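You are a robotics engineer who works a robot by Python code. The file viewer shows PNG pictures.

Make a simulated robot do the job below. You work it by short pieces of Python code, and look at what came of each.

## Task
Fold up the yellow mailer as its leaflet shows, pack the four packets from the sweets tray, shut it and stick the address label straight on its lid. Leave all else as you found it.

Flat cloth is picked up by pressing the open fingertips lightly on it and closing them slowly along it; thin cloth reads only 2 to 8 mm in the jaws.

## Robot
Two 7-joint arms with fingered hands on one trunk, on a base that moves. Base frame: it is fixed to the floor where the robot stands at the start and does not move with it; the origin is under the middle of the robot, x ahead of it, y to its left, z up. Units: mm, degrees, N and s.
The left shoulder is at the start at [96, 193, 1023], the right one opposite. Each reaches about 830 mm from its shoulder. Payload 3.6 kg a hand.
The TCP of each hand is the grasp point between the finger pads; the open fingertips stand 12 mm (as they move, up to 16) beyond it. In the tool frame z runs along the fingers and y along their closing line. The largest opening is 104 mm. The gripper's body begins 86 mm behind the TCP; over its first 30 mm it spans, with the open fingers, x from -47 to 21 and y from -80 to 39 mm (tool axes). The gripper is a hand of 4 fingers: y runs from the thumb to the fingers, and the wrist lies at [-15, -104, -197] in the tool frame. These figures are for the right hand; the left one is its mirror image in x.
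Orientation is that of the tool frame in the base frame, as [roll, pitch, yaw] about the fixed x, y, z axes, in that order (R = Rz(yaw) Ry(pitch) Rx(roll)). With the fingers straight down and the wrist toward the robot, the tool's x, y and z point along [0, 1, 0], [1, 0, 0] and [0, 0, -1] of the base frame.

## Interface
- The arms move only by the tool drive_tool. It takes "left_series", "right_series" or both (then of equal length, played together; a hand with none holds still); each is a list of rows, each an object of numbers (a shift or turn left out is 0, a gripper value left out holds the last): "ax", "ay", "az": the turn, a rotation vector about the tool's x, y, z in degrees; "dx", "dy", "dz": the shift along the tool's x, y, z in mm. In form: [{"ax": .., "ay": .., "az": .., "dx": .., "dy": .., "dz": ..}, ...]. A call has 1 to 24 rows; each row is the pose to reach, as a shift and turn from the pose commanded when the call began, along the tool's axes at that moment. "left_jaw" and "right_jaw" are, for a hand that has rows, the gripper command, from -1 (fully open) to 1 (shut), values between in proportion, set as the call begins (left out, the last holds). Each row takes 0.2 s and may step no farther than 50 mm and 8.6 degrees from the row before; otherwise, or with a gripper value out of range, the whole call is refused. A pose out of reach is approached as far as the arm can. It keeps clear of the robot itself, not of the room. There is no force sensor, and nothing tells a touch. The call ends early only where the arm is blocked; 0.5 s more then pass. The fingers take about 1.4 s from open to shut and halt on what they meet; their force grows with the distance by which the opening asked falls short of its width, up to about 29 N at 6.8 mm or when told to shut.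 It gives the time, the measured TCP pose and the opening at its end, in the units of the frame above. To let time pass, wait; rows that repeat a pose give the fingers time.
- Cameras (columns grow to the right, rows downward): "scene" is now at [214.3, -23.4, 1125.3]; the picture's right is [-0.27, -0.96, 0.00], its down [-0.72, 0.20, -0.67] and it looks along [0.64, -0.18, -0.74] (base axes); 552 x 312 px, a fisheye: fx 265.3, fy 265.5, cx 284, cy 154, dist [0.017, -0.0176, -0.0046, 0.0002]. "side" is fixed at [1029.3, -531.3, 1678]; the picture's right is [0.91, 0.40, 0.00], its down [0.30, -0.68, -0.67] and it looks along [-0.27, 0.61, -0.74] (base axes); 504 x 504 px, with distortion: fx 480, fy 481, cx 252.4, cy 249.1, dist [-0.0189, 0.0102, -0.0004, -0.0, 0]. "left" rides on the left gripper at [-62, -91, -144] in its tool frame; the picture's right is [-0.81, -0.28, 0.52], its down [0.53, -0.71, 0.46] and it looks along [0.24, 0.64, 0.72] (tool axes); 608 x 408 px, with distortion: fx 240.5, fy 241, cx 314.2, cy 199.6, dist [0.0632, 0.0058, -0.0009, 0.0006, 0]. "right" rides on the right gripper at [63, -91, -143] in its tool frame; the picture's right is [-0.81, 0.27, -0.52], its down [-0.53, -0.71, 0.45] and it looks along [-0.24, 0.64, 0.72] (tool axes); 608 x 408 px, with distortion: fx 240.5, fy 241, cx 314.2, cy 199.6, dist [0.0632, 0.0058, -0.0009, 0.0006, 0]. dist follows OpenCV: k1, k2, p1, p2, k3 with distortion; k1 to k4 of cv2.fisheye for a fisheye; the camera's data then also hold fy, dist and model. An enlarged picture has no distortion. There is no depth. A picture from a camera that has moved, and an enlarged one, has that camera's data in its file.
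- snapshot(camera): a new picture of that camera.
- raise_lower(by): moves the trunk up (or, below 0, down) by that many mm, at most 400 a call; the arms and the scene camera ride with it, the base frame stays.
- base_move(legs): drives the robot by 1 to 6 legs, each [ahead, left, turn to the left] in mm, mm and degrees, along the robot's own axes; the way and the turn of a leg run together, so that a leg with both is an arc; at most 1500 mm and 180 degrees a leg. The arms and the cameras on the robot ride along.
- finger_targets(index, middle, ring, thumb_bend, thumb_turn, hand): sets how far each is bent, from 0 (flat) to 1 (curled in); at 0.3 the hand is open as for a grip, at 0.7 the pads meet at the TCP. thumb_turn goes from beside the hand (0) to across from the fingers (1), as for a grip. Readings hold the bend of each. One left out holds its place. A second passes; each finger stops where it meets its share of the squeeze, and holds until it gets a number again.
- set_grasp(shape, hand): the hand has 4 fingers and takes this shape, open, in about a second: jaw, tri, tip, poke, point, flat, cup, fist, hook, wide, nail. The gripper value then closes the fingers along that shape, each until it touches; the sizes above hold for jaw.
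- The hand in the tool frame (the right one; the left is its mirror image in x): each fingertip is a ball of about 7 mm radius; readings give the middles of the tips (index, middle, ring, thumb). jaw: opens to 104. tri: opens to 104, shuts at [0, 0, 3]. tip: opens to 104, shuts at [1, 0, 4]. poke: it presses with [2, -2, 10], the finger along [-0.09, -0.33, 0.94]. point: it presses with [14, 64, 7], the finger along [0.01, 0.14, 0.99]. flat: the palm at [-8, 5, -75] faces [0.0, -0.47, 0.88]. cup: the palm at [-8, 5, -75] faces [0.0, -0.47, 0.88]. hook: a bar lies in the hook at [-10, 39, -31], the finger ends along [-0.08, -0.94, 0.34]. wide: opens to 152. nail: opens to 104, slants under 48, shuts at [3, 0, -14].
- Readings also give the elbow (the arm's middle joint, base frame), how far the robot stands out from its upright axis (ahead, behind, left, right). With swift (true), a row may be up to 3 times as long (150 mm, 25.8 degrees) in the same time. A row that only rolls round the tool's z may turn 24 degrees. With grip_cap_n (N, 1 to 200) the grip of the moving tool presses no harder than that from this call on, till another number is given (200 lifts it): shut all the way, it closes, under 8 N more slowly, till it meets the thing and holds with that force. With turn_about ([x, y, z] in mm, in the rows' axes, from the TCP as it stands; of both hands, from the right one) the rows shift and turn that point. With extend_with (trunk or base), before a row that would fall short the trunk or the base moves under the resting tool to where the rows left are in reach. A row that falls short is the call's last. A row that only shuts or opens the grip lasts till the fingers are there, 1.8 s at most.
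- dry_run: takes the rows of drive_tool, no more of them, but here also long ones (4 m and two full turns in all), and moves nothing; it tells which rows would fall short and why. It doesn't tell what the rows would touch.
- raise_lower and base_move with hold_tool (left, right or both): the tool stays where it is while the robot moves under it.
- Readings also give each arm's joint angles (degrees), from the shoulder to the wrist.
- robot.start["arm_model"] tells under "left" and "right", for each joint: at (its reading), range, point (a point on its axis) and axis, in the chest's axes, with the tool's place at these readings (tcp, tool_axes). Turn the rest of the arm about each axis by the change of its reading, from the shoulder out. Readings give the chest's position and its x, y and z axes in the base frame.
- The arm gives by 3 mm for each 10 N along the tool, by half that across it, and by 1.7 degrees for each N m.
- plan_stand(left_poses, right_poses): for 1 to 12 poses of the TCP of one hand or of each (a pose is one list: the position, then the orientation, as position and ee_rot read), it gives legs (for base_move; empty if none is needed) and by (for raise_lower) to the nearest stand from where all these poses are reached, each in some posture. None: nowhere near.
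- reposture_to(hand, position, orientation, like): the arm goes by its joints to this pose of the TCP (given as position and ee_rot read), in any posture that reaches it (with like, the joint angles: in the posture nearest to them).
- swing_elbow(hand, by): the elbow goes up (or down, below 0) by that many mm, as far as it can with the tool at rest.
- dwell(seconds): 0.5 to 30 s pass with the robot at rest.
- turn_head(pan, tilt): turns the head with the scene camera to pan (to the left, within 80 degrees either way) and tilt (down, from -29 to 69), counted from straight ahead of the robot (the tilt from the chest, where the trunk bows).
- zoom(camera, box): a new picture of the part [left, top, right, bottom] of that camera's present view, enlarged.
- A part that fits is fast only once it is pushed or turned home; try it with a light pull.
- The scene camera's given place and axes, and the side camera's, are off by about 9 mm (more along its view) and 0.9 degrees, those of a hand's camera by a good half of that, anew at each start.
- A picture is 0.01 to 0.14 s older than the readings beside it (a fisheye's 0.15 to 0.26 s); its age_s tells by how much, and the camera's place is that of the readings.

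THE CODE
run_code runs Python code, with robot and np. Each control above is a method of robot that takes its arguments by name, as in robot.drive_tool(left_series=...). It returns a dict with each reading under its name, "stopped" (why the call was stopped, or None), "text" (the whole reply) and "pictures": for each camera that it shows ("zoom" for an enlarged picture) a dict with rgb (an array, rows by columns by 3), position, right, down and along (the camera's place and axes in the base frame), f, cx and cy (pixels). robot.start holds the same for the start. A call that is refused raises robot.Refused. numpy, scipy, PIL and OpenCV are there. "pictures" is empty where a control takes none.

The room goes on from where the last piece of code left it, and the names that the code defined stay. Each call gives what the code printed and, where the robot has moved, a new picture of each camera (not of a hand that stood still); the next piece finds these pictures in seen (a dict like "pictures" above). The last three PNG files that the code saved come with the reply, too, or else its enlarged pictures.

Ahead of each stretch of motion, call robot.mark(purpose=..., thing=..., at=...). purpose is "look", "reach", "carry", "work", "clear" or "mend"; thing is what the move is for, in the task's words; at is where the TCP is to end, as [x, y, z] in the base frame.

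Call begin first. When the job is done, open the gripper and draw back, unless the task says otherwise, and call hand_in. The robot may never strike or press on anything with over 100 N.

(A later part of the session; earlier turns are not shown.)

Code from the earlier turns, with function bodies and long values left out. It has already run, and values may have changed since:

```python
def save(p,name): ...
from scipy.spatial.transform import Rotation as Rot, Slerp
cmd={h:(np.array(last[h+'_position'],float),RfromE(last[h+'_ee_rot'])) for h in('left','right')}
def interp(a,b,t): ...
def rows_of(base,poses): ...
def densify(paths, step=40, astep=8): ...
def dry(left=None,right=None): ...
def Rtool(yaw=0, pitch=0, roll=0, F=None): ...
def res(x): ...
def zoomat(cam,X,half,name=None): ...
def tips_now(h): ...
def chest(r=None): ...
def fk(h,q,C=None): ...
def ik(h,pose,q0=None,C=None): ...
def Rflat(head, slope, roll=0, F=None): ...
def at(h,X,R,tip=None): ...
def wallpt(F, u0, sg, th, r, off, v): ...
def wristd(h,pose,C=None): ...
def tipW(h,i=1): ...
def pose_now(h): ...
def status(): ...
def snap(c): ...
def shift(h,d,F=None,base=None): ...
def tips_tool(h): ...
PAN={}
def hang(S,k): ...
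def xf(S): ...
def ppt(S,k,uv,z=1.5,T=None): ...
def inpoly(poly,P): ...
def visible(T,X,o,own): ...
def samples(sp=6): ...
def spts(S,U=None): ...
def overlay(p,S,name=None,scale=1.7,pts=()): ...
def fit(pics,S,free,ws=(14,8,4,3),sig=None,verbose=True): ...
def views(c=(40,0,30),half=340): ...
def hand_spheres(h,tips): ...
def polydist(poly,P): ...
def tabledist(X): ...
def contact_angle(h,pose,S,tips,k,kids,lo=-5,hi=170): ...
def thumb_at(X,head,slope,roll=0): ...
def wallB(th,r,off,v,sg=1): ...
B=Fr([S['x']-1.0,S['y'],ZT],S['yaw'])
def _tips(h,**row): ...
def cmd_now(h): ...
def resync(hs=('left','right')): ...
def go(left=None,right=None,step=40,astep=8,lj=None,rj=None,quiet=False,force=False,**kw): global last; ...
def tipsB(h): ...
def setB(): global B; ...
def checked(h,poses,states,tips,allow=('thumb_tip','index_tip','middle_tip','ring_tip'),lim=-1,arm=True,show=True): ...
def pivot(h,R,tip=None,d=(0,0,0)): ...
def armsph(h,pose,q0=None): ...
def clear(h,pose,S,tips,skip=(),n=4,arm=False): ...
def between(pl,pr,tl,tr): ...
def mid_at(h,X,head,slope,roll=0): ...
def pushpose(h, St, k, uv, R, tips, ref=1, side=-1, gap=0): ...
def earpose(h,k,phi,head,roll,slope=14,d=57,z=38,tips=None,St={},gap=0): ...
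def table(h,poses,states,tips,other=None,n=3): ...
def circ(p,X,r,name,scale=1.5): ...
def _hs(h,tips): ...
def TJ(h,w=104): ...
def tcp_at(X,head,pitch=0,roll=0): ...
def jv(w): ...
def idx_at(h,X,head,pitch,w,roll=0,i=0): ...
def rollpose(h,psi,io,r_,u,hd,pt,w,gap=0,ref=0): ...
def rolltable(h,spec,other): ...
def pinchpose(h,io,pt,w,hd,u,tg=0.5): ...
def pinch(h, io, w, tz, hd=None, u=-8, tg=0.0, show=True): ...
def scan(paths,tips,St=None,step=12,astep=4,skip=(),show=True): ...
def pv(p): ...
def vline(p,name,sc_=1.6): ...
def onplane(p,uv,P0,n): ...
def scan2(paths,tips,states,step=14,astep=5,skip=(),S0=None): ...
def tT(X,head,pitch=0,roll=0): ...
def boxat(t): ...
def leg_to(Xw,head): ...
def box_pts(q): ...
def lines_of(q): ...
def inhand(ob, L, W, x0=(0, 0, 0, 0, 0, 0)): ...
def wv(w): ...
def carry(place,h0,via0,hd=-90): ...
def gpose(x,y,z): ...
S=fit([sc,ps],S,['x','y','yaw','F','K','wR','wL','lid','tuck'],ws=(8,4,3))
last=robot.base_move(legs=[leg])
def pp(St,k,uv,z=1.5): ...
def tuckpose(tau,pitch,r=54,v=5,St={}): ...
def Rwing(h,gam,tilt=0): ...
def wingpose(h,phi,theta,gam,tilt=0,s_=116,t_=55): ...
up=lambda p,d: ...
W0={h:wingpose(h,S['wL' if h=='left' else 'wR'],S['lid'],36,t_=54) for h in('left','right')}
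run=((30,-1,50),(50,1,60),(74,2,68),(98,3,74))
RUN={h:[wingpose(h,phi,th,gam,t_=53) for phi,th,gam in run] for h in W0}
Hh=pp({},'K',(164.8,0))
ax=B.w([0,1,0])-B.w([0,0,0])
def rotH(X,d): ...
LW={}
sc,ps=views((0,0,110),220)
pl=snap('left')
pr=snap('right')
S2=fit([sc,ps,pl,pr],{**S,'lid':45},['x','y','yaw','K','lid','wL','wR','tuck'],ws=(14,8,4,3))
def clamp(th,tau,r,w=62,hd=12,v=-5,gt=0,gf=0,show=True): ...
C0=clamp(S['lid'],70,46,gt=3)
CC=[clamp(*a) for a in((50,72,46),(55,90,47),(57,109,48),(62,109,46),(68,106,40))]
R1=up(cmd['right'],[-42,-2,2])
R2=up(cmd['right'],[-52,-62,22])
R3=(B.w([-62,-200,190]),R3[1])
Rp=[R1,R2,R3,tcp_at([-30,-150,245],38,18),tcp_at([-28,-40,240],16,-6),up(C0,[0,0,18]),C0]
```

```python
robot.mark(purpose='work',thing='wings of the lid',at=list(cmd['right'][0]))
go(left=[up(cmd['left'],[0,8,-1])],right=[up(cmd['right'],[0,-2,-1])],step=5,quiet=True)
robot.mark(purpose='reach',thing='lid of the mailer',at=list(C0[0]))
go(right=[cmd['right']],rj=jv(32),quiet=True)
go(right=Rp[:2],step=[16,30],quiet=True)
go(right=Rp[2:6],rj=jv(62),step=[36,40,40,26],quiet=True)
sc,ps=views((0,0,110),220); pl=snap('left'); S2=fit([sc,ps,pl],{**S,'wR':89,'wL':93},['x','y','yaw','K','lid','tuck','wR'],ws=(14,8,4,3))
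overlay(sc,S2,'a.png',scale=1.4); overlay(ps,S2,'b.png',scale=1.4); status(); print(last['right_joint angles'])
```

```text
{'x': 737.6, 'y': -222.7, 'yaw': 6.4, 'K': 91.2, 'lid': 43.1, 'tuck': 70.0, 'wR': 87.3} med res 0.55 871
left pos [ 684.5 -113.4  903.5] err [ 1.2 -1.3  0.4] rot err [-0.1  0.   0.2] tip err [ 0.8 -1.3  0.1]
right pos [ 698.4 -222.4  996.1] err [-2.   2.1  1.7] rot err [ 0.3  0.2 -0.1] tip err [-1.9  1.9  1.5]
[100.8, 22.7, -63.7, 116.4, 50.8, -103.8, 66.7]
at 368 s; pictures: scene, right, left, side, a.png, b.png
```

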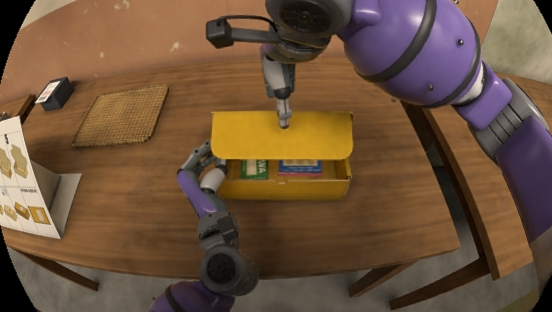

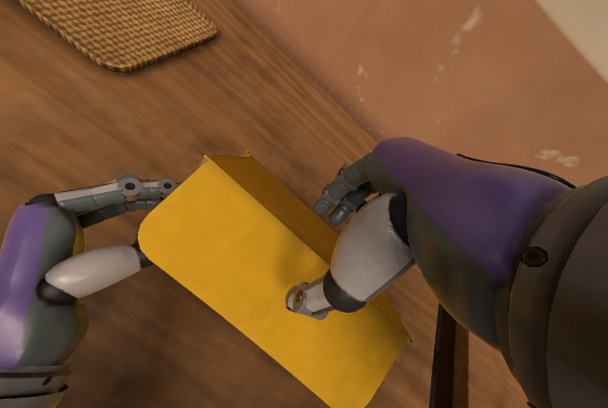

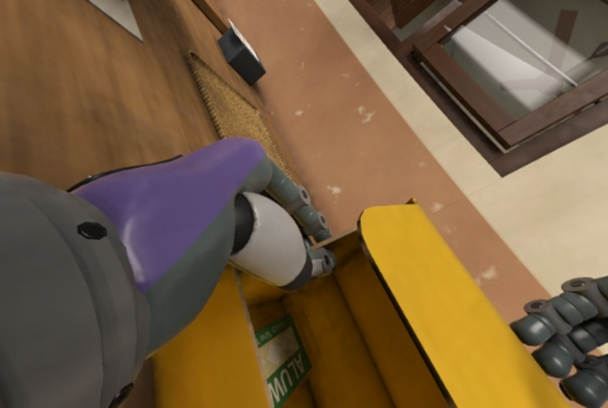

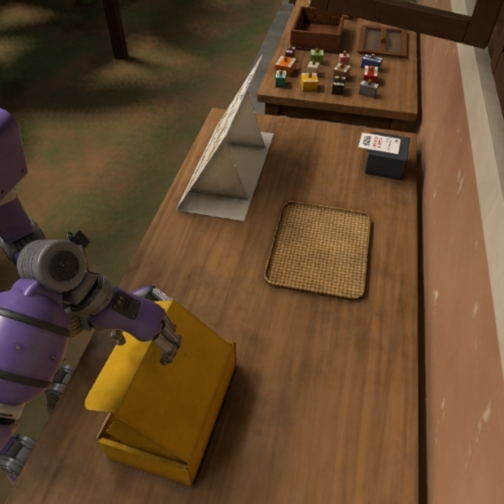

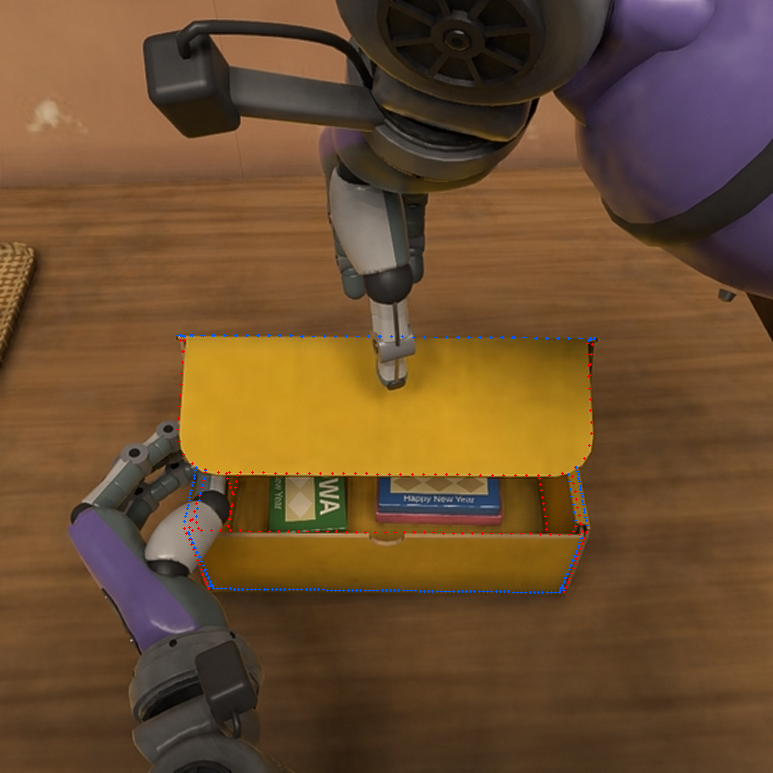

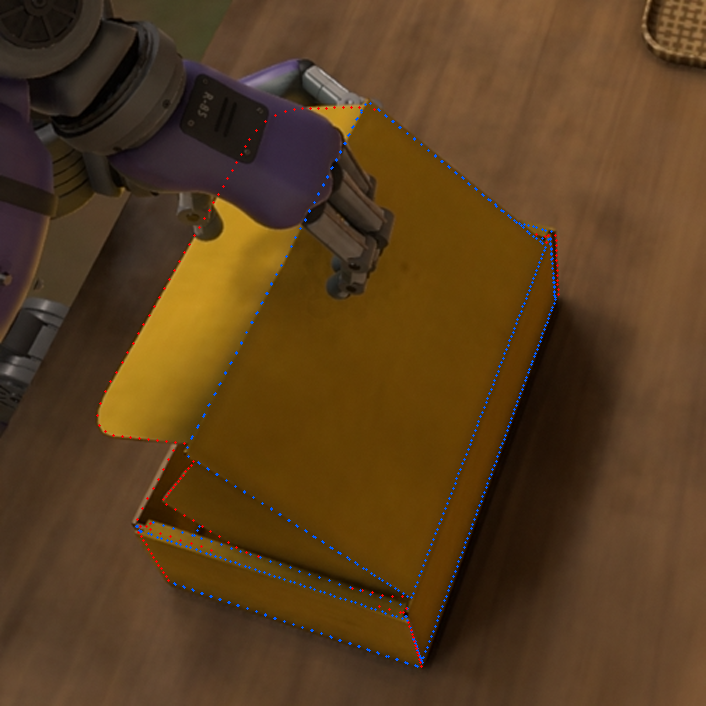

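```python
S.update({k:S2[k] for k in('x','y','yaw','K','lid','tuck')}); S.update(wL=89,wR=89); setB()
C0=clamp(S['lid'],70,46,gt=3,gf=-0.5); C1=clamp(50,71,46,gt=1,gf=-0.5)
def bracegap(u,hd,z=68,w=90):
    p=tcp_at([u,5,z],hd,8); N,C,r=_hs('left',TJ('left',w)); X=C@p[1].T+p[0]; T=xf(S); d=np.minimum(*[polydist(PAN[k][3],(X-T[k][1])@T[k][0]) for k in('K','lid')])-r
    return [round(float(min(d[i] for i in range(len(N)) if N[i].startswith(n))),1) for n in('thumb','index','palm')]
for hd in(-88,-90,-92): print(hd,bracegap(98,hd))
BR=tcp_at([97.5,5,68],-91,8)
L1=up(cmd['left'],[-42,2,2]); L2=up(cmd['left'],[-50,60,16])
L3=(B.w([0,205,140]),interp(L2,BR,0.5)[1])
Lp=[L1,L2,L3,tcp_at([85,150,135],-86,16),tcp_at([108,30,122],-91,8),up(BR,[8,0,2]),BR]
Rp=[C0,C0,interp(C0,C1,.4),C1,C1,C1,C1]
print(scan2({'left':Lp,'right':Rp},{'right':TJ('right',62),'left':[TJ('left',34)]*2+[TJ('left',90)]*5},[{},{},dict(lid=46),dict(lid=50),{},{},{}]))
dry(Lp,Rp)
```

```text
(np.float64(43.128890255344366), 70, 46) res 0.0 pitch -3.0 s 129 [-41.   3. 194.] [(0.5, 'lid', 'index_tip'), (3.0, 'tuck', 'thumb_tip'), (89.9, 'wL', 'index'), (92.3, 'wR', 'ring_tip')] 354
(50, 71, 46) res 0.0 pitch 4.8 s 128 [-52.   3. 177.] [(0.5, 'lid', 'index_tip'), (1.0, 'tuck', 'thumb_tip'), (75.1, 'F', 'thumb_tip'), (90.1, 'wL', 'index_tip')] 320
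-88 [2.6, 3.9, 36.4]
-90 [4.3, 2.1, 36.0]
-92 [6.0, 0.3, 35.7]
0 l [162. -23. 128.] [(10.0, 'pL', 'ring_tip'), (10.0, 'sL', 'ring_tip'), (12.0, 'wL', 'middle_tip'), (15.0, 'iL', 'ring_tip')] 330
0 r [ 196. -141.  194.] [(0.5, 'lid', 'index_tip'), (3.0, 'tuck', 'thumb_tip'), (89.9, 'wL', 'index'), (92.3, 'wR', 'ring_tip')] 354
   between (100.0, 'thumb_tip', 'thumb_tip')
1 l [158.  35. 142.] [(19.8, 'wL', 'thumb_tip'), (22.8, 'pL', 'ring_tip'), (22.8, 'sL', 'ring_tip'), (26.3, 'tuck', 'thumb')] 299
1 r [ 196. -141.  194.] [(0.5, 'lid', 'index_tip'), (3.0, 'tuck', 'thumb_tip'), (89.9, 'wL', 'index'), (92.3, 'wR', 'ring_tip')] 354
   between (108.6, 'thumb_tip', 'thumb_tip')
2 l [251.  58. 140.] [(27.1, 'wL', 'thumb_tip'), (27.9, 'tuck', 'thumb_tip'), (31.5, 'sL', 'thumb_tip'), (31.8, 'pL', 'thumb_tip')] 430
2 r [ 192. -141.  188.] [(0.5, 'lid', 'index_tip'), (1.9, 'tuck', 'thumb_tip'), (88.4, 'F', 'thumb_tip'), (89.9, 'wL', 'index')] 340
   between (126.5, 'thumb_tip', 'thumb_tip')
3 l [332.  -3. 135.] [(39.5, 'lid', 'index_tip'), (41.8, 'wL', 'index_tip'), (50.8, 'K', 'index_tip'), (54.3, 'iL', 'index_tip')] 556
3 r [ 185. -140.  177.] [(0.2, 'tuck', 'thumb_tip'), (0.5, 'lid', 'index_tip'), (75.1, 'F', 'thumb_tip'), (90.1, 'wL', 'index')] 320
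   between (114.1, 'index', 'index')
4 l [ 347. -124.  122.] [(23.0, 'sL', 'thumb_tip'), (24.9, 'pL', 'thumb_tip'), (25.0, 'K', 'thumb_tip'), (25.3, 'iL', 'thumb_tip')] 578
4 r [ 185. -140.  177.] [(0.2, 'tuck', 'thumb_tip'), (0.5, 'lid', 'index_tip'), (75.1, 'F', 'thumb_tip'), (90.1, 'wL', 'index_tip')] 320
   between (79.6, 'palm', 'middle')
5 l [ 343. -149.   70.] [(8.8, 'K', 'index'), (8.8, 'lid', 'index'), (41.5, 'wL', 'thumb_tip'), (44.7, 'iL', 'thumb_tip')] 587
5 r [ 185. -140.  177.] [(0.2, 'tuck', 'thumb_tip'), (0.5, 'lid', 'index_tip'), (75.1, 'F', 'thumb_tip'), (90.1, 'wL', 'index_tip')] 320
   between (80.3, 'palm', 'middle')
6 l [ 335. -149.   68.] [(0.7, 'K', 'index'), (0.7, 'lid', 'index'), (40.5, 'wL', 'forearm'), (42.8, 'tuck', 'forearm')] 580
6 r [ 185. -140.  177.] [(0.2, 'tuck', 'thumb_tip'), (0.5, 'lid', 'index_tip'), (75.1, 'F', 'thumb_tip'), (90.1, 'wL', 'index_tip')] 320
   between (79.8, 'palm', 'middle')
{'left': 0.7, 'right': 0.2}
left hand would fall short: row 3 (row 3: joint 7 at its end (1 is at the shoulder); short by 63.0 mm and 53.0 degrees; another posture of the arm reaches the last pose; with extend_with the robot looks for a place from which the rows are in reach)
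left fingertips at the last pose, as now bent (base frame): [[828.0, -213.0, 842.0], [844.0, -211.0, 844.0], [861.0, -207.0, 846.0], [832.0, -198.0, 841.0]]
right fingertips at the last pose, as now bent (base frame): [[719.0, -208.0, 953.0], [725.0, -224.0, 954.0], [731.0, -239.0, 958.0], [649.0, -238.0, 948.0]]
at 368 s; pictures: scene, side
```

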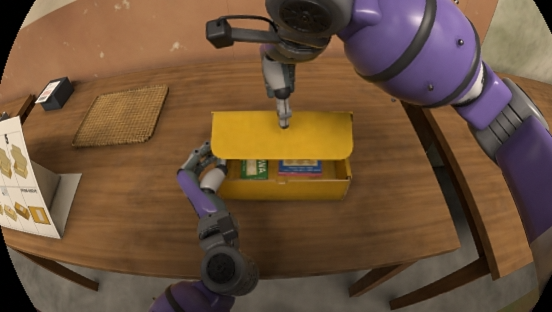

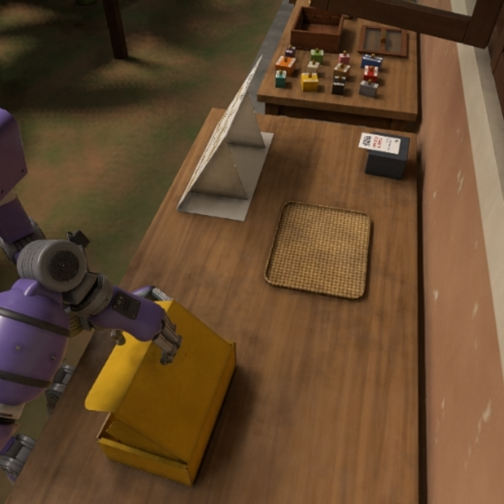

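```python
print(last['left_joint angles'])
for hd,pt in((-35,25),(-45,25),(-20,35),(-55,20)):
    A=tcp_at([10,200,150],hd,pt); L3=(B.w([-45,200,160]),interp(L2,A,0.55)[1])
    Lp=[L1,L2,L3,A,tcp_at([85,150,135],-80,14),tcp_at([108,30,122],-89,8),up(BR,[8,0,2]),BR]
    D=densify({'left':Lp},45,8.4)['left']; sel=np.unique(np.linspace(0,len(D)-1,24).round().astype(int))
    print(hd,pt,len(D),robot.dry_run(left_series=rows_of(cmd['left'],[D[i] for i in sel]))['text'].split('\n')[0][:200])
```

```text
[15.7, 13.4, -35.1, 119.7, -79.6, -59.1, 166.6]
-35 25 30 every row is in reach
-45 25 30 every row is in reach
-20 35 30 every row is in reach
-55 20 30 every row is in reach
at 368 s; pictures: scene, side
```

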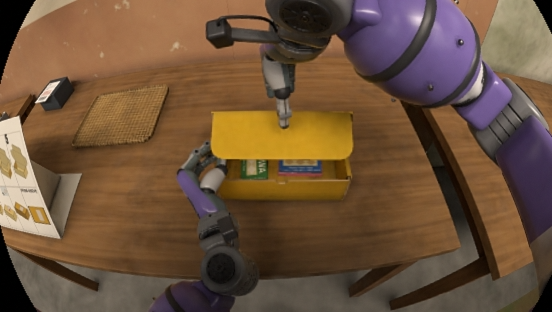

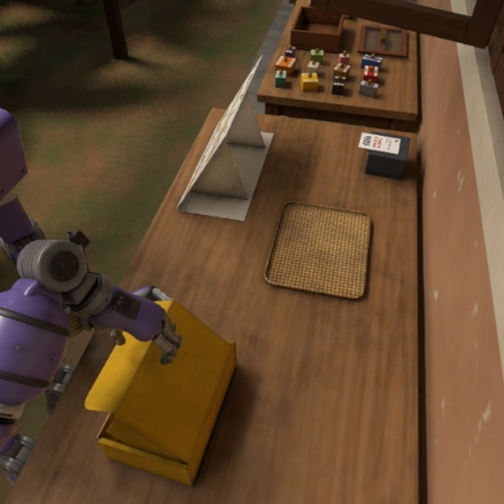

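```python
BR=tcp_at([96,5,68],-89,8)
A=tcp_at([10,200,150],-55,20); L3=(B.w([-45,200,158]),interp(L2,A,0.55)[1])
Lp=[L1,L2,L3,A,tcp_at([85,150,135],-80,14),tcp_at([108,30,122],-89,8),up(BR,[9,0,2]),BR]
Rp=[C0,C0,interp(C0,C1,.4),C1,C1,C1,C1,C1]
w=scan2({'left':Lp[:7]},{'left':[TJ('left',34)]*2+[TJ('left',90)]*5},[{},{},dict(lid=46),dict(lid=50),{},{},{}]); assert w['left']>5
robot.mark(purpose='work',thing='lid of the mailer',at=list(C0[0]))
go(right=[C0],step=12,quiet=True); print(tipsB('right'))
robot.mark(purpose='reach',thing='back wall of the mailer',at=list(BR[0]))
go(left=[cmd['left']],lj=wv(32),quiet=True)
go(left=Lp[:2],step=[16,30],quiet=True)
go(left=Lp[2:],right=Rp[2:],lj=wv(90),step=[40,40,42,42,28,6],astep=8.4); print(tipsB('left'),tipsB('right'))
sc,ps=views((0,0,110),220); S2=fit([sc,ps],{**S,'lid':50},['x','y','yaw','K','lid','tuck','F'],ws=(14,8,4,3))
overlay(sc,S2,'a.png',scale=1.4); overlay(ps,S2,'b.png',scale=1.4); status()
```

```text
0 l [162. -23. 128.] [(10.0, 'pL', 'ring_tip'), (10.0, 'sL', 'ring_tip'), (12.0, 'wL', 'middle_tip'), (15.0, 'iL', 'ring_tip')] 330
1 l [158.  35. 142.] [(19.8, 'wL', 'thumb_tip'), (22.8, 'pL', 'ring_tip'), (22.8, 'sL', 'ring_tip'), (26.3, 'tuck', 'thumb')] 299
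2 l [206.  56. 158.] [(27.2, 'tuck', 'thumb_tip'), (35.0, 'wL', 'thumb_tip'), (40.4, 'sL', 'thumb_tip'), (40.9, 'F', 'thumb_tip')] 330
3 l [261.  52. 150.] [(42.3, 'lid', 'index_tip'), (42.3, 'wL', 'index_tip'), (68.3, 'pL', 'thumb_tip'), (68.3, 'sL', 'thumb_tip')] 415
4 l [332.  -3. 135.] [(33.9, 'lid', 'index_tip'), (33.9, 'wL', 'index_tip'), (49.6, 'K', 'index_tip'), (53.2, 'iL', 'index_tip')] 539
5 l [ 347. -124.  122.] [(22.5, 'sL', 'thumb_tip'), (23.8, 'K', 'thumb_tip'), (24.0, 'lid', 'thumb_tip'), (24.0, 'pL', 'thumb_tip')] 574
6 l [ 342. -149.   70.] [(10.0, 'K', 'index'), (10.0, 'lid', 'index'), (40.3, 'wL', 'thumb_tip'), (43.7, 'iL', 'thumb_tip')] 582
[[ -7.6  17.2 187.3]
 [ -3.5   0.6 187.1]
 [  0.7 -15.  191. ]
 [-81.6  -4.4 192.3]]
t=378.9 stopped=None
 left: [ 832.9 -207.9  844.3] rot [171.9   0.    7.6] err [ 0.5 -0.9 -0.7] 0.2deg w=90.1 q=[ 91.  13. -53.  48. -88.  73. 110.] elbow [ 548.  -10. 1033.]
 right: [ 685.9 -226.5  955.5] rot [175.4   0.  108.5] err [ 0.4 -0.9  1. ] 0.2deg w=55.6 q=[  96.   27.  -71.  127.   36. -100.   73.] elbow [ 607. -555. 1056.]
 TEXT: ["left joints allow a turn about the tool's z of: [10.0, -40.0]", "right joints allow a turn about the tool's z of: [90.0, -240.0]"]
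[[ 92.4 -45.4  69.1]
 [109.5 -45.2  69.2]
 [126.6 -45.   74.2]
 [ 95.5  58.8  55.8]] [[-19.6  15.7 176.8]
 [-17.4  -0.7 176.7]
 [-18.3 -17.7 180.6]
 [-88.2  -3.8 171.7]]
{'x': 737.5, 'y': -223.3, 'yaw': 6.6, 'K': 91.0, 'lid': 48.8, 'tuck': 72.6, 'F': 86.7} med res 0.51 794
left pos [ 833.6 -205.5  843. ] err [ 1.2  1.5 -2. ] rot err [-0.1 -0.2  0.3] tip err [ 1.6  1.7 -1.7]
right pos [ 683.9 -225.9  955.2] err [-1.6 -0.4  0.7] rot err [0.2 0.1 0.1] tip err [-1.6 -0.4  0.7]
at 379 s; pictures: scene, right, left, side, a.png, b.png
```

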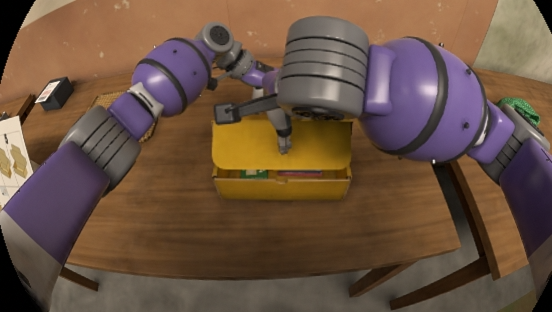

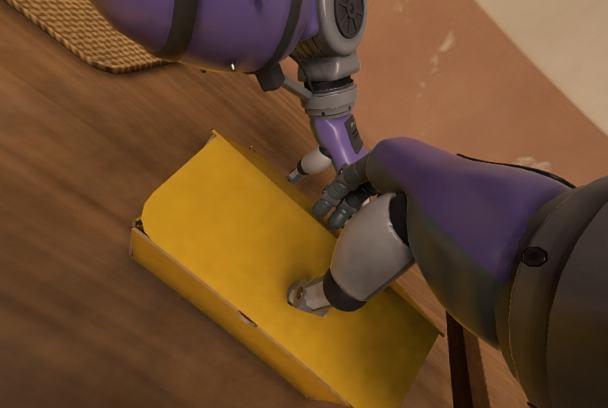

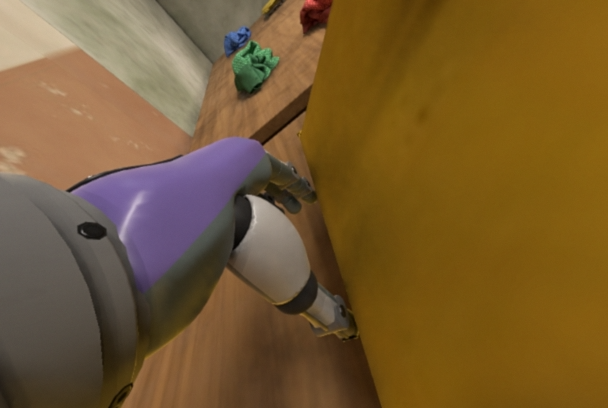

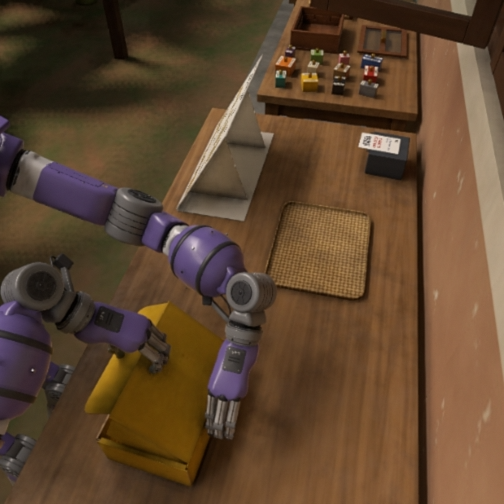

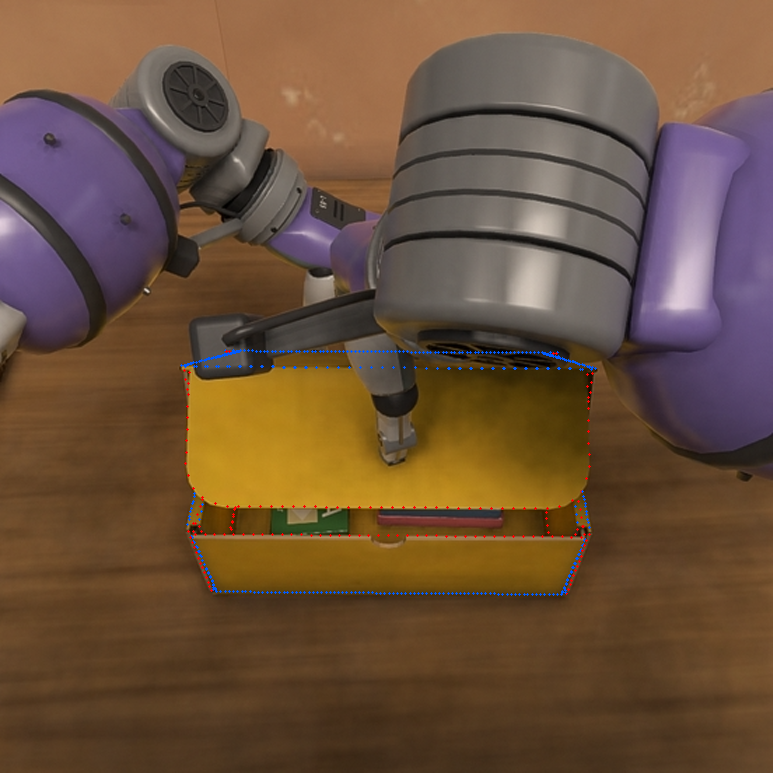

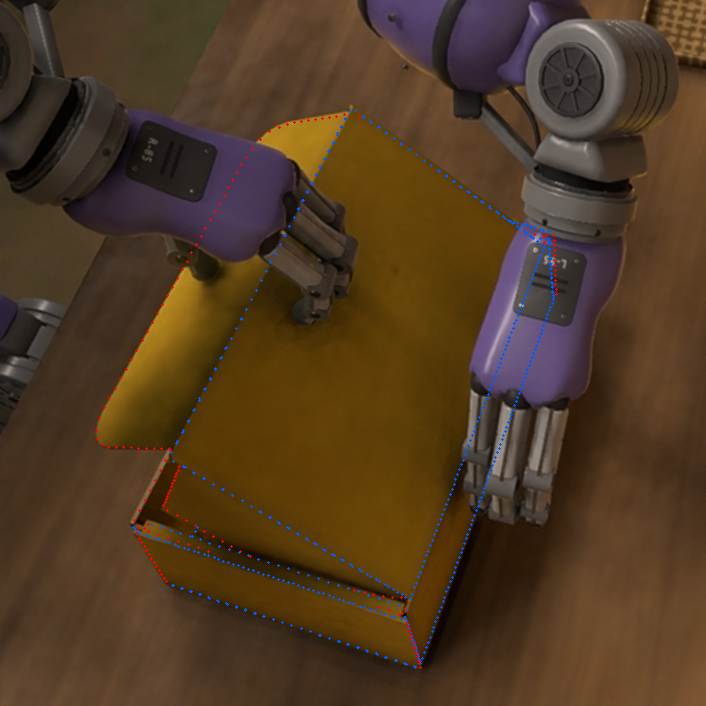

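```python
S.update({k:S2[k] for k in('x','y','yaw','K','lid','tuck','F')}); setB(); print(tips_tool('right'))
CC=[clamp(*a,w=58) for a in((51,84,46),(53,98,47),(56,111,48))]
robot.mark(purpose='work',thing='tuck flap of the mailer',at=list(CC[-1][0]))
go(right=CC,step=8,astep=4); print(tipsB('right'))
sc,ps=views((-20,0,100),190); pr=snap('right'); S2=fit([sc,ps,pr],{**S,'lid':56,'tuck':104},['x','y','yaw','K','lid','tuck','F'],ws=(14,8,4,3))
overlay(sc,S2,'a.png',scale=1.4); overlay(ps,S2,'b.png',scale=1.4); status()
print('tip',B.l(pp(S2,'tuck',(400,0))),'wall top',B.l(pp(S2,'F',(-164.8,0))))
```

```text
[[  5.4  35.8   4.4]
 [-11.   34.6   4.3]
 [-27.4  30.5  -0. ]
 [  0.7 -35.5   3.5]]
(51, 84, 46) res 0.0 pitch 14.5 s 128 [-51.   2. 171.] [(-0.0, 'tuck', 'thumb_tip'), (1.0, 'lid', 'index_tip'), (62.3, 'F', 'thumb_tip'), (90.9, 'wR', 'ring_tip')] 294
(53, 98, 47) res 0.1 pitch 20.5 s 121 [-48.   2. 159.] [(-0.0, 'tuck', 'thumb_tip'), (0.9, 'lid', 'index_tip'), (47.5, 'F', 'thumb_tip'), (90.3, 'wR', 'ring_tip')] 288
(56, 111, 48) res 0.0 pitch 24.0 s 110 [-43.   2. 146.] [(-0.0, 'tuck', 'thumb_tip'), (1.0, 'lid', 'index_tip'), (33.9, 'F', 'thumb_tip'), (88.6, 'wR', 'palm')] 292
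t=380.6 stopped=None
 left: [ 833.  -208.   844.7] rot [171.8  -0.1   7.8] err [ 0.6 -1.  -0.3] 0.4deg w=90.1 q=[ 91.  13. -53.  48. -88.  73. 110.] elbow [ 548.  -10. 1033.]
 right: [ 694.  -226.1  923.3] rot [156.1   0.2 108.5] err [-0.9  0.4  0.1] 0.2deg w=63.6 q=[ 88.  32. -84. 134.   4. -92.  80.] elbow [ 580. -580. 1024.]
 TEXT: ["right joints allow a turn about the tool's z of: [30.0, -80.0]"]
[[-11.2  14.4 158.4]
 [ -8.1  -2.1 158.3]
 [ -5.9 -18.4 162.3]
 [-81.1  -6.8 127.5]]
{'x': 741.8, 'y': -223.1, 'yaw': 7.5, 'K': 91.4, 'lid': 57.8, 'tuck': 97.7, 'F': 87.6} med res 0.52 1005
left pos [ 833.8 -205.6  843.4] err [ 1.4  1.4 -1.6] rot err [-0.2 -0.2  0.4] tip err [ 1.9  1.7 -1.2]
right pos [ 691.6 -227.8  923.6] err [-3.3 -1.3  0.4] rot err [0.1 0.1 0.1] tip err [-3.2 -1.2  0.3]
tip [-83.3  -1.8  97.3] wall top [-80.5  -1.7  84.9]
at 381 s; pictures: scene, right, side, a.png, b.png
```

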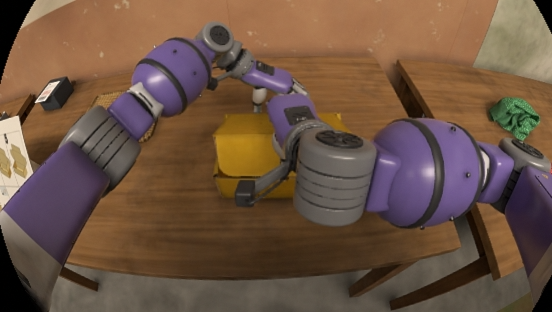

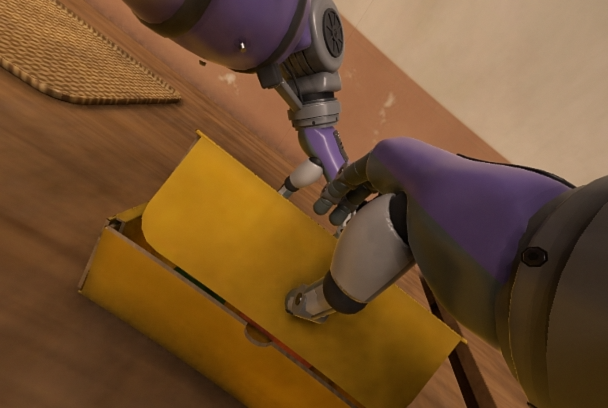

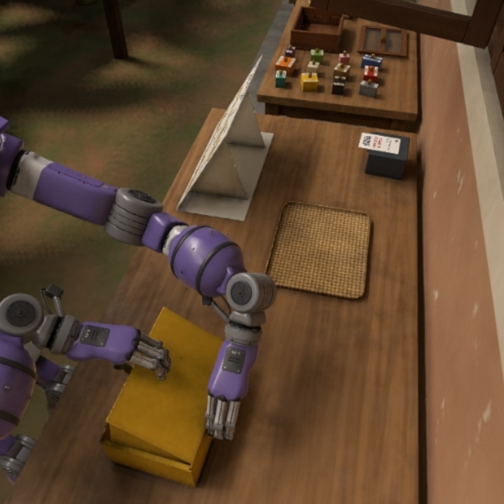

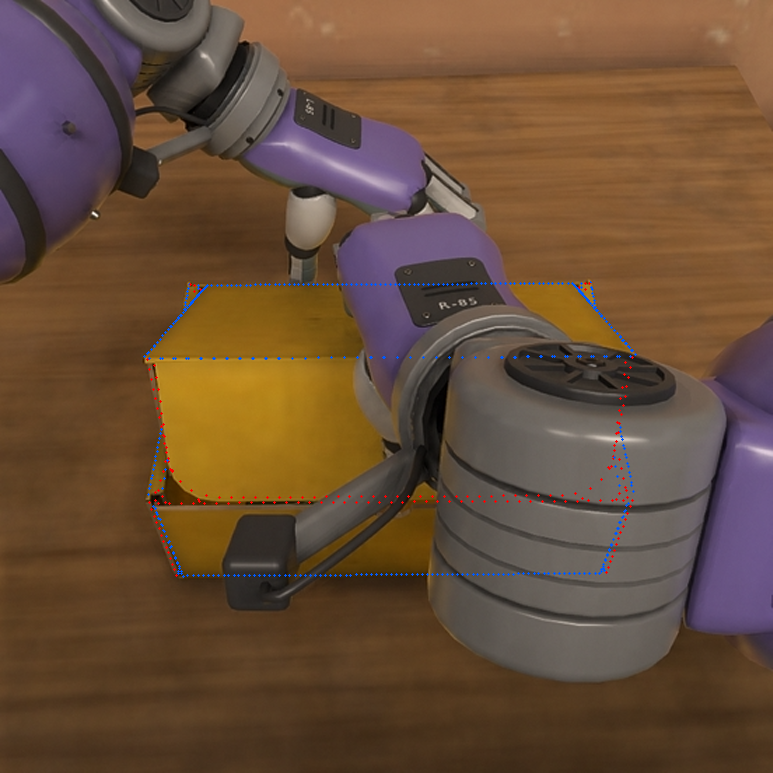

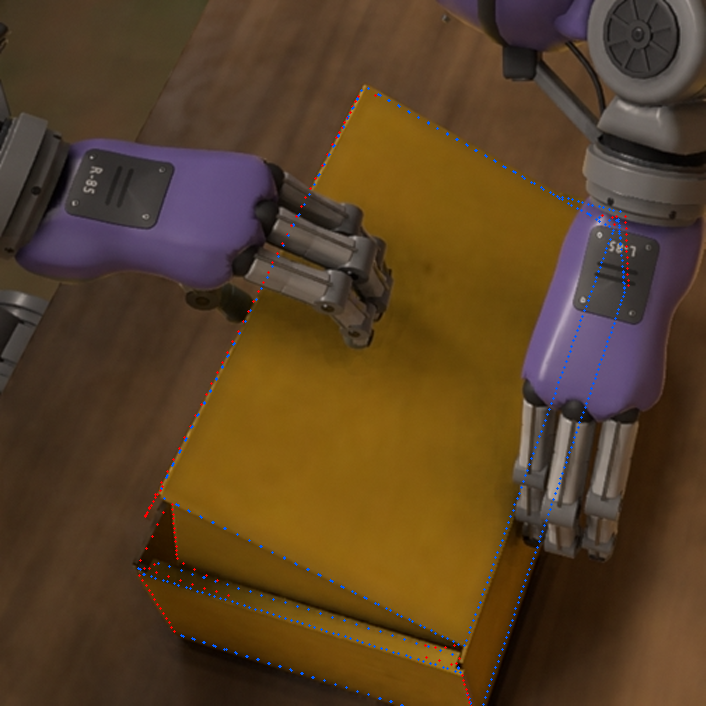

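```python
S.update({k:S2[k] for k in('x','y','yaw','K','lid','tuck','F')}); setB()
go(right=[up(cmd['right'],[10,0,-1])],step=5,quiet=True); print(tipsB('right'))
sc,ps=views((-20,0,100),190); pr=snap('right'); S2=fit([sc,ps,pr],{**S,'tuck':108},['x','y','yaw','K','lid','tuck','F'],ws=(14,8,4,3))
overlay(sc,S2,'a.png',scale=1.4); overlay(ps,S2,'b.png',scale=1.4); status()
print('tip outer',B.l(pp(S2,'tuck',(400,0),z=0)),'wall top inner',B.l(pp(S2,'F',(-164.8,0),z=3)))
save(zoomat('right',B.w([-80,40,90]),70),'c.png')
```

```text
[[ -4.   14.  157.7]
 [ -1.   -2.5 157.7]
 [  0.9 -18.9 161.7]
 [-73.2  -6.3 126.9]]
{'x': 743.9, 'y': -223.1, 'yaw': 7.5, 'K': 92.2, 'lid': 56.1, 'tuck': 109.7, 'F': 87.8} med res 0.94 958
left pos [ 833.8 -205.8  843.3] err [ 1.4  1.3 -1.7] rot err [-0.2 -0.2  0.5] tip err [ 2.1  1.6 -1.3]
right pos [ 702.8 -227.   923. ] err [-2.  -1.8  0.8] rot err [-0.   0.2  0.2] tip err [-1.9 -1.6  0.5]
tip outer [-72.9  -0.3  95.4] wall top inner [-80.9  -0.3  85. ]
at 382 s; pictures: scene, right, side, a.png, b.png, c.png
```

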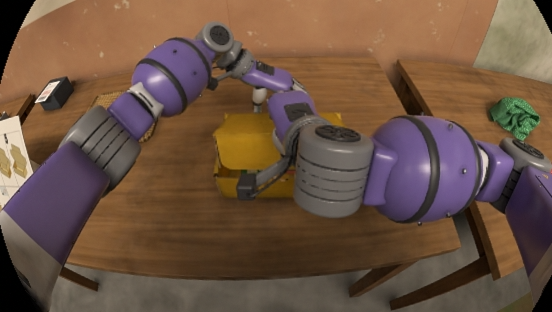

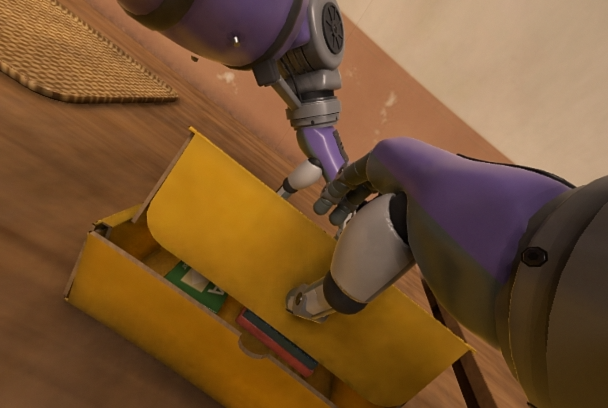

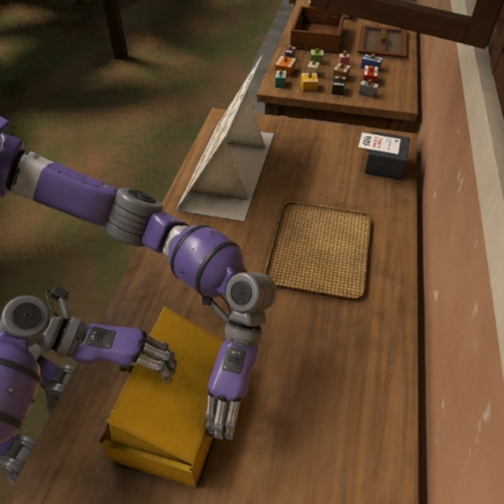

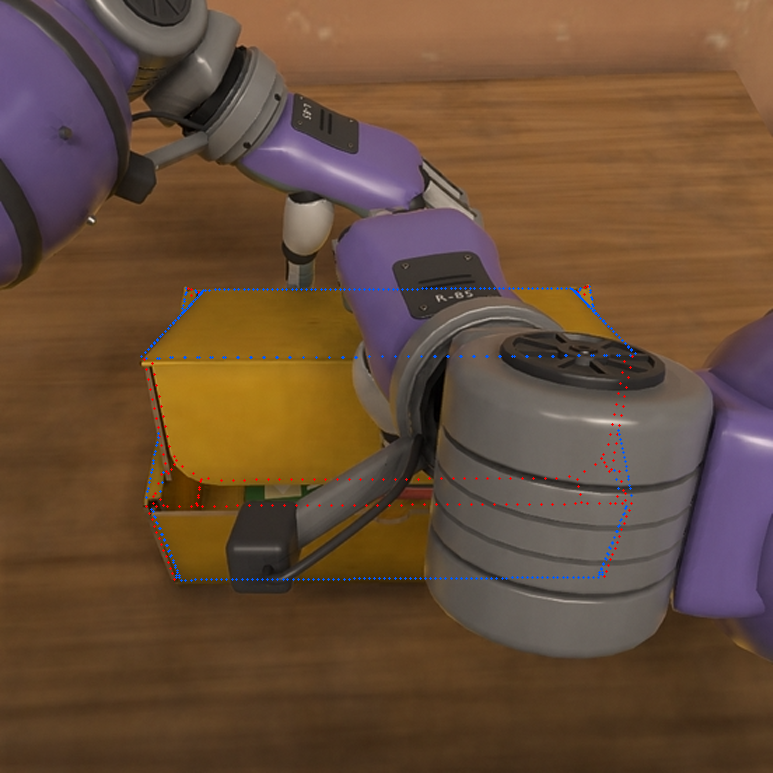

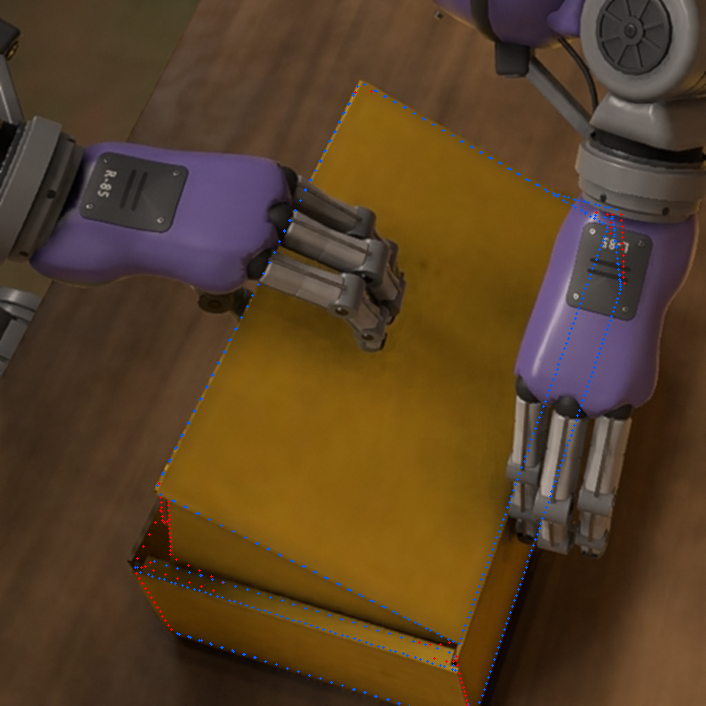

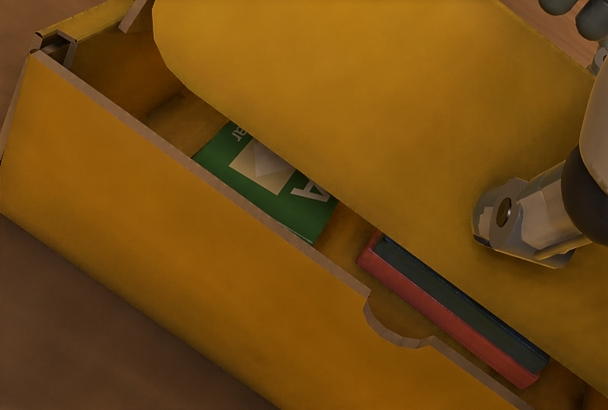

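```python
robot.mark(purpose='work',thing='lid of the mailer',at=list(up(cmd['right'],[-7,0,-26])[0]))
go(right=[up(cmd['right'],[-3,0,-13]),up(cmd['right'],[-7,0,-26])],step=7,quiet=True); print(tipsB('right'))
sc,ps=views((-20,0,90),190); pr=snap('right'); S2=fit([sc,ps],{**S,'lid':67,'tuck':106},['x','y','yaw','K','lid','tuck','F'],ws=(14,8,4,3))
overlay(sc,S2,'a.png',scale=1.4); overlay(ps,S2,'b.png',scale=1.4); status()
save(zoomat('right',B.w([-80,20,90]),90),'c.png')
```

```text
[[-10.6  13.5 132.6]
 [ -7.7  -3.1 132.6]
 [ -5.8 -19.4 136.5]
 [-79.6  -5.9 102.4]]
{'x': 742.7, 'y': -223.5, 'yaw': 7.6, 'K': 91.0, 'lid': 65.5, 'tuck': 106.1, 'F': 87.0} med res 0.53 794
left pos [ 833.9 -206.6  843.5] err [ 1.5  0.4 -1.5] rot err [-0.4 -0.2  0.4] tip err [ 2.1  0.8 -0.7]
right pos [ 696.5 -228.2  897.6] err [-1.4 -2.1  1.4] rot err [ 0.2 -0.2  0.2] tip err [-1.6 -2.   1.7]
at 383 s; pictures: scene, right, side, a.png, b.png, c.png
```

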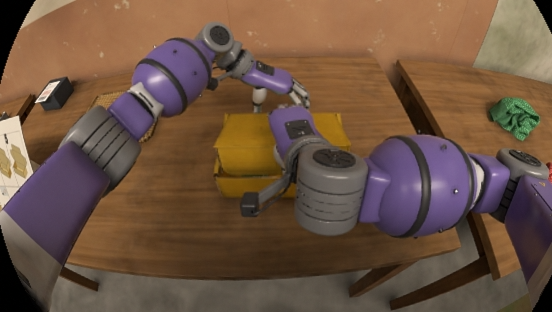

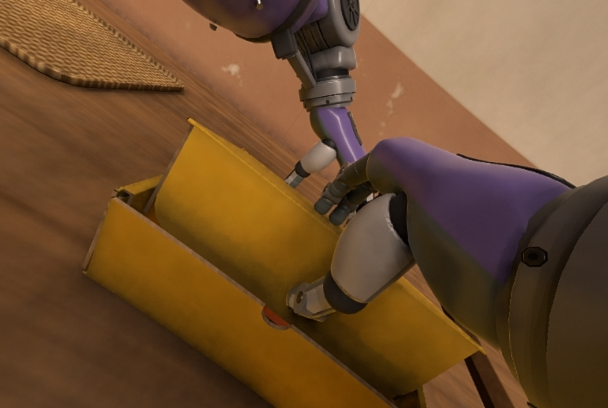

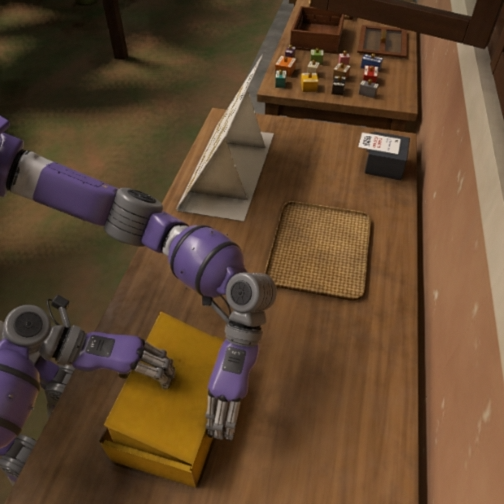

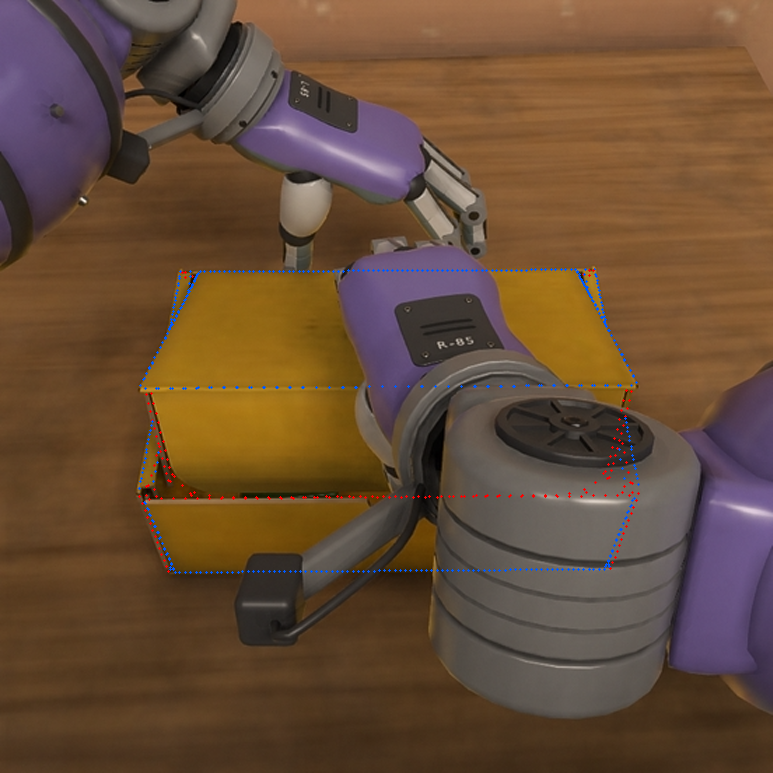

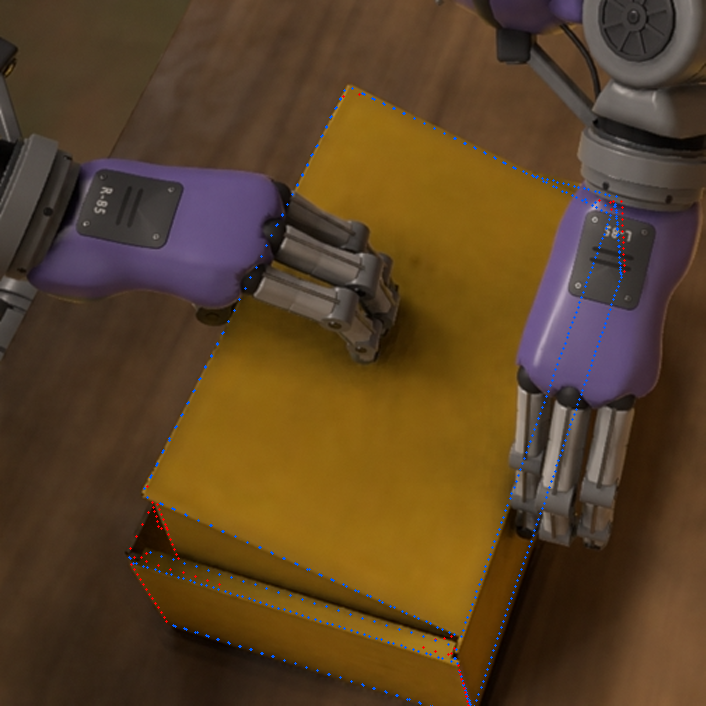

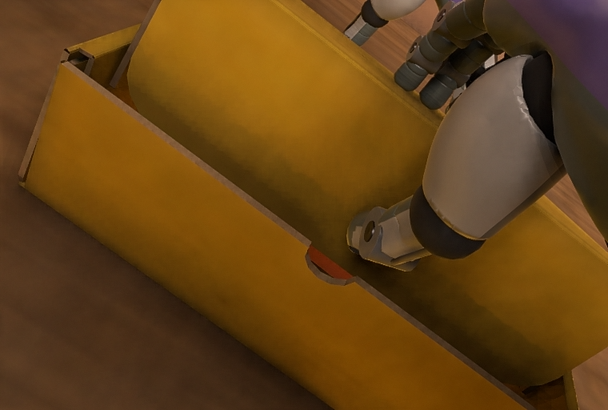

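```python
S.update({k:S2[k] for k in('x','y','yaw','K','lid','tuck','F')}); setB(); T=tips_tool('right'); print(tipsB('right')[0])
def ipose(u,z,pt,hd=12,v=14): return at('right',B.w([u,v,z]),Rtool(hd,pt,0,B),T[0])
PP=[ipose(-20,127.5,11),ipose(-29,118,3,hd=10),ipose(-39,106,-1,hd=8),ipose(-43,97,-2,hd=8)]
print([np.round(B.l(p[0]+p[1]@T[3])) for p in PP]); dry(right=PP)
robot.mark(purpose='work',thing='lid of the mailer',at=list(PP[-1][0]))
go(right=PP,step=8,astep=4,quiet=True); print(tipsB('right'))
sc,ps=views((-20,0,70),190); S2=fit([sc,ps],{**S,'lid':87,'tuck':91},['x','y','yaw','K','lid','F'],ws=(14,8,4,3))
overlay(sc,S2,'a.png',scale=1.4); overlay(ps,S2,'b.png',scale=1.4); status()
save(zoomat('right',B.w([-80,20,80]),100),'c.png')
```

```text
[-11.5  14.1 132.6]
[array([-94.,  -7., 114.]), array([-104.,   -5.,  116.]), array([-115.,   -2.,  109.]), array([-119.,   -2.,  101.])]
every row is in reach
right fingertips at the last pose, as now bent (base frame): [[699.0, -215.0, 874.0], [702.0, -232.0, 874.0], [707.0, -247.0, 878.0], [625.0, -242.0, 878.0]]
[[ -43.2   14.1   97.6]
 [ -40.5   -3.5   97.6]
 [ -37.6  -19.   101.5]
 [-117.3   -4.2  101.3]]
{'x': 739.1, 'y': -224.2, 'yaw': 7.4, 'K': 90.4, 'lid': 88.5, 'F': 87.5} med res 0.49 925
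left pos [ 832.2 -208.1  843.3] err [-0.3 -1.1 -1.7] rot err [-0.4 -0.   0.2] tip err [ 0.1 -0.8 -1.1]
right pos [ 663.9 -231.2  880. ] err [ 1.  -0.2  0.5] rot err [ 0.2 -0.2 -0.1] tip err [ 1.  -0.4  0.9]
at 386 s; pictures: scene, right, side, a.png, b.png, c.png
```

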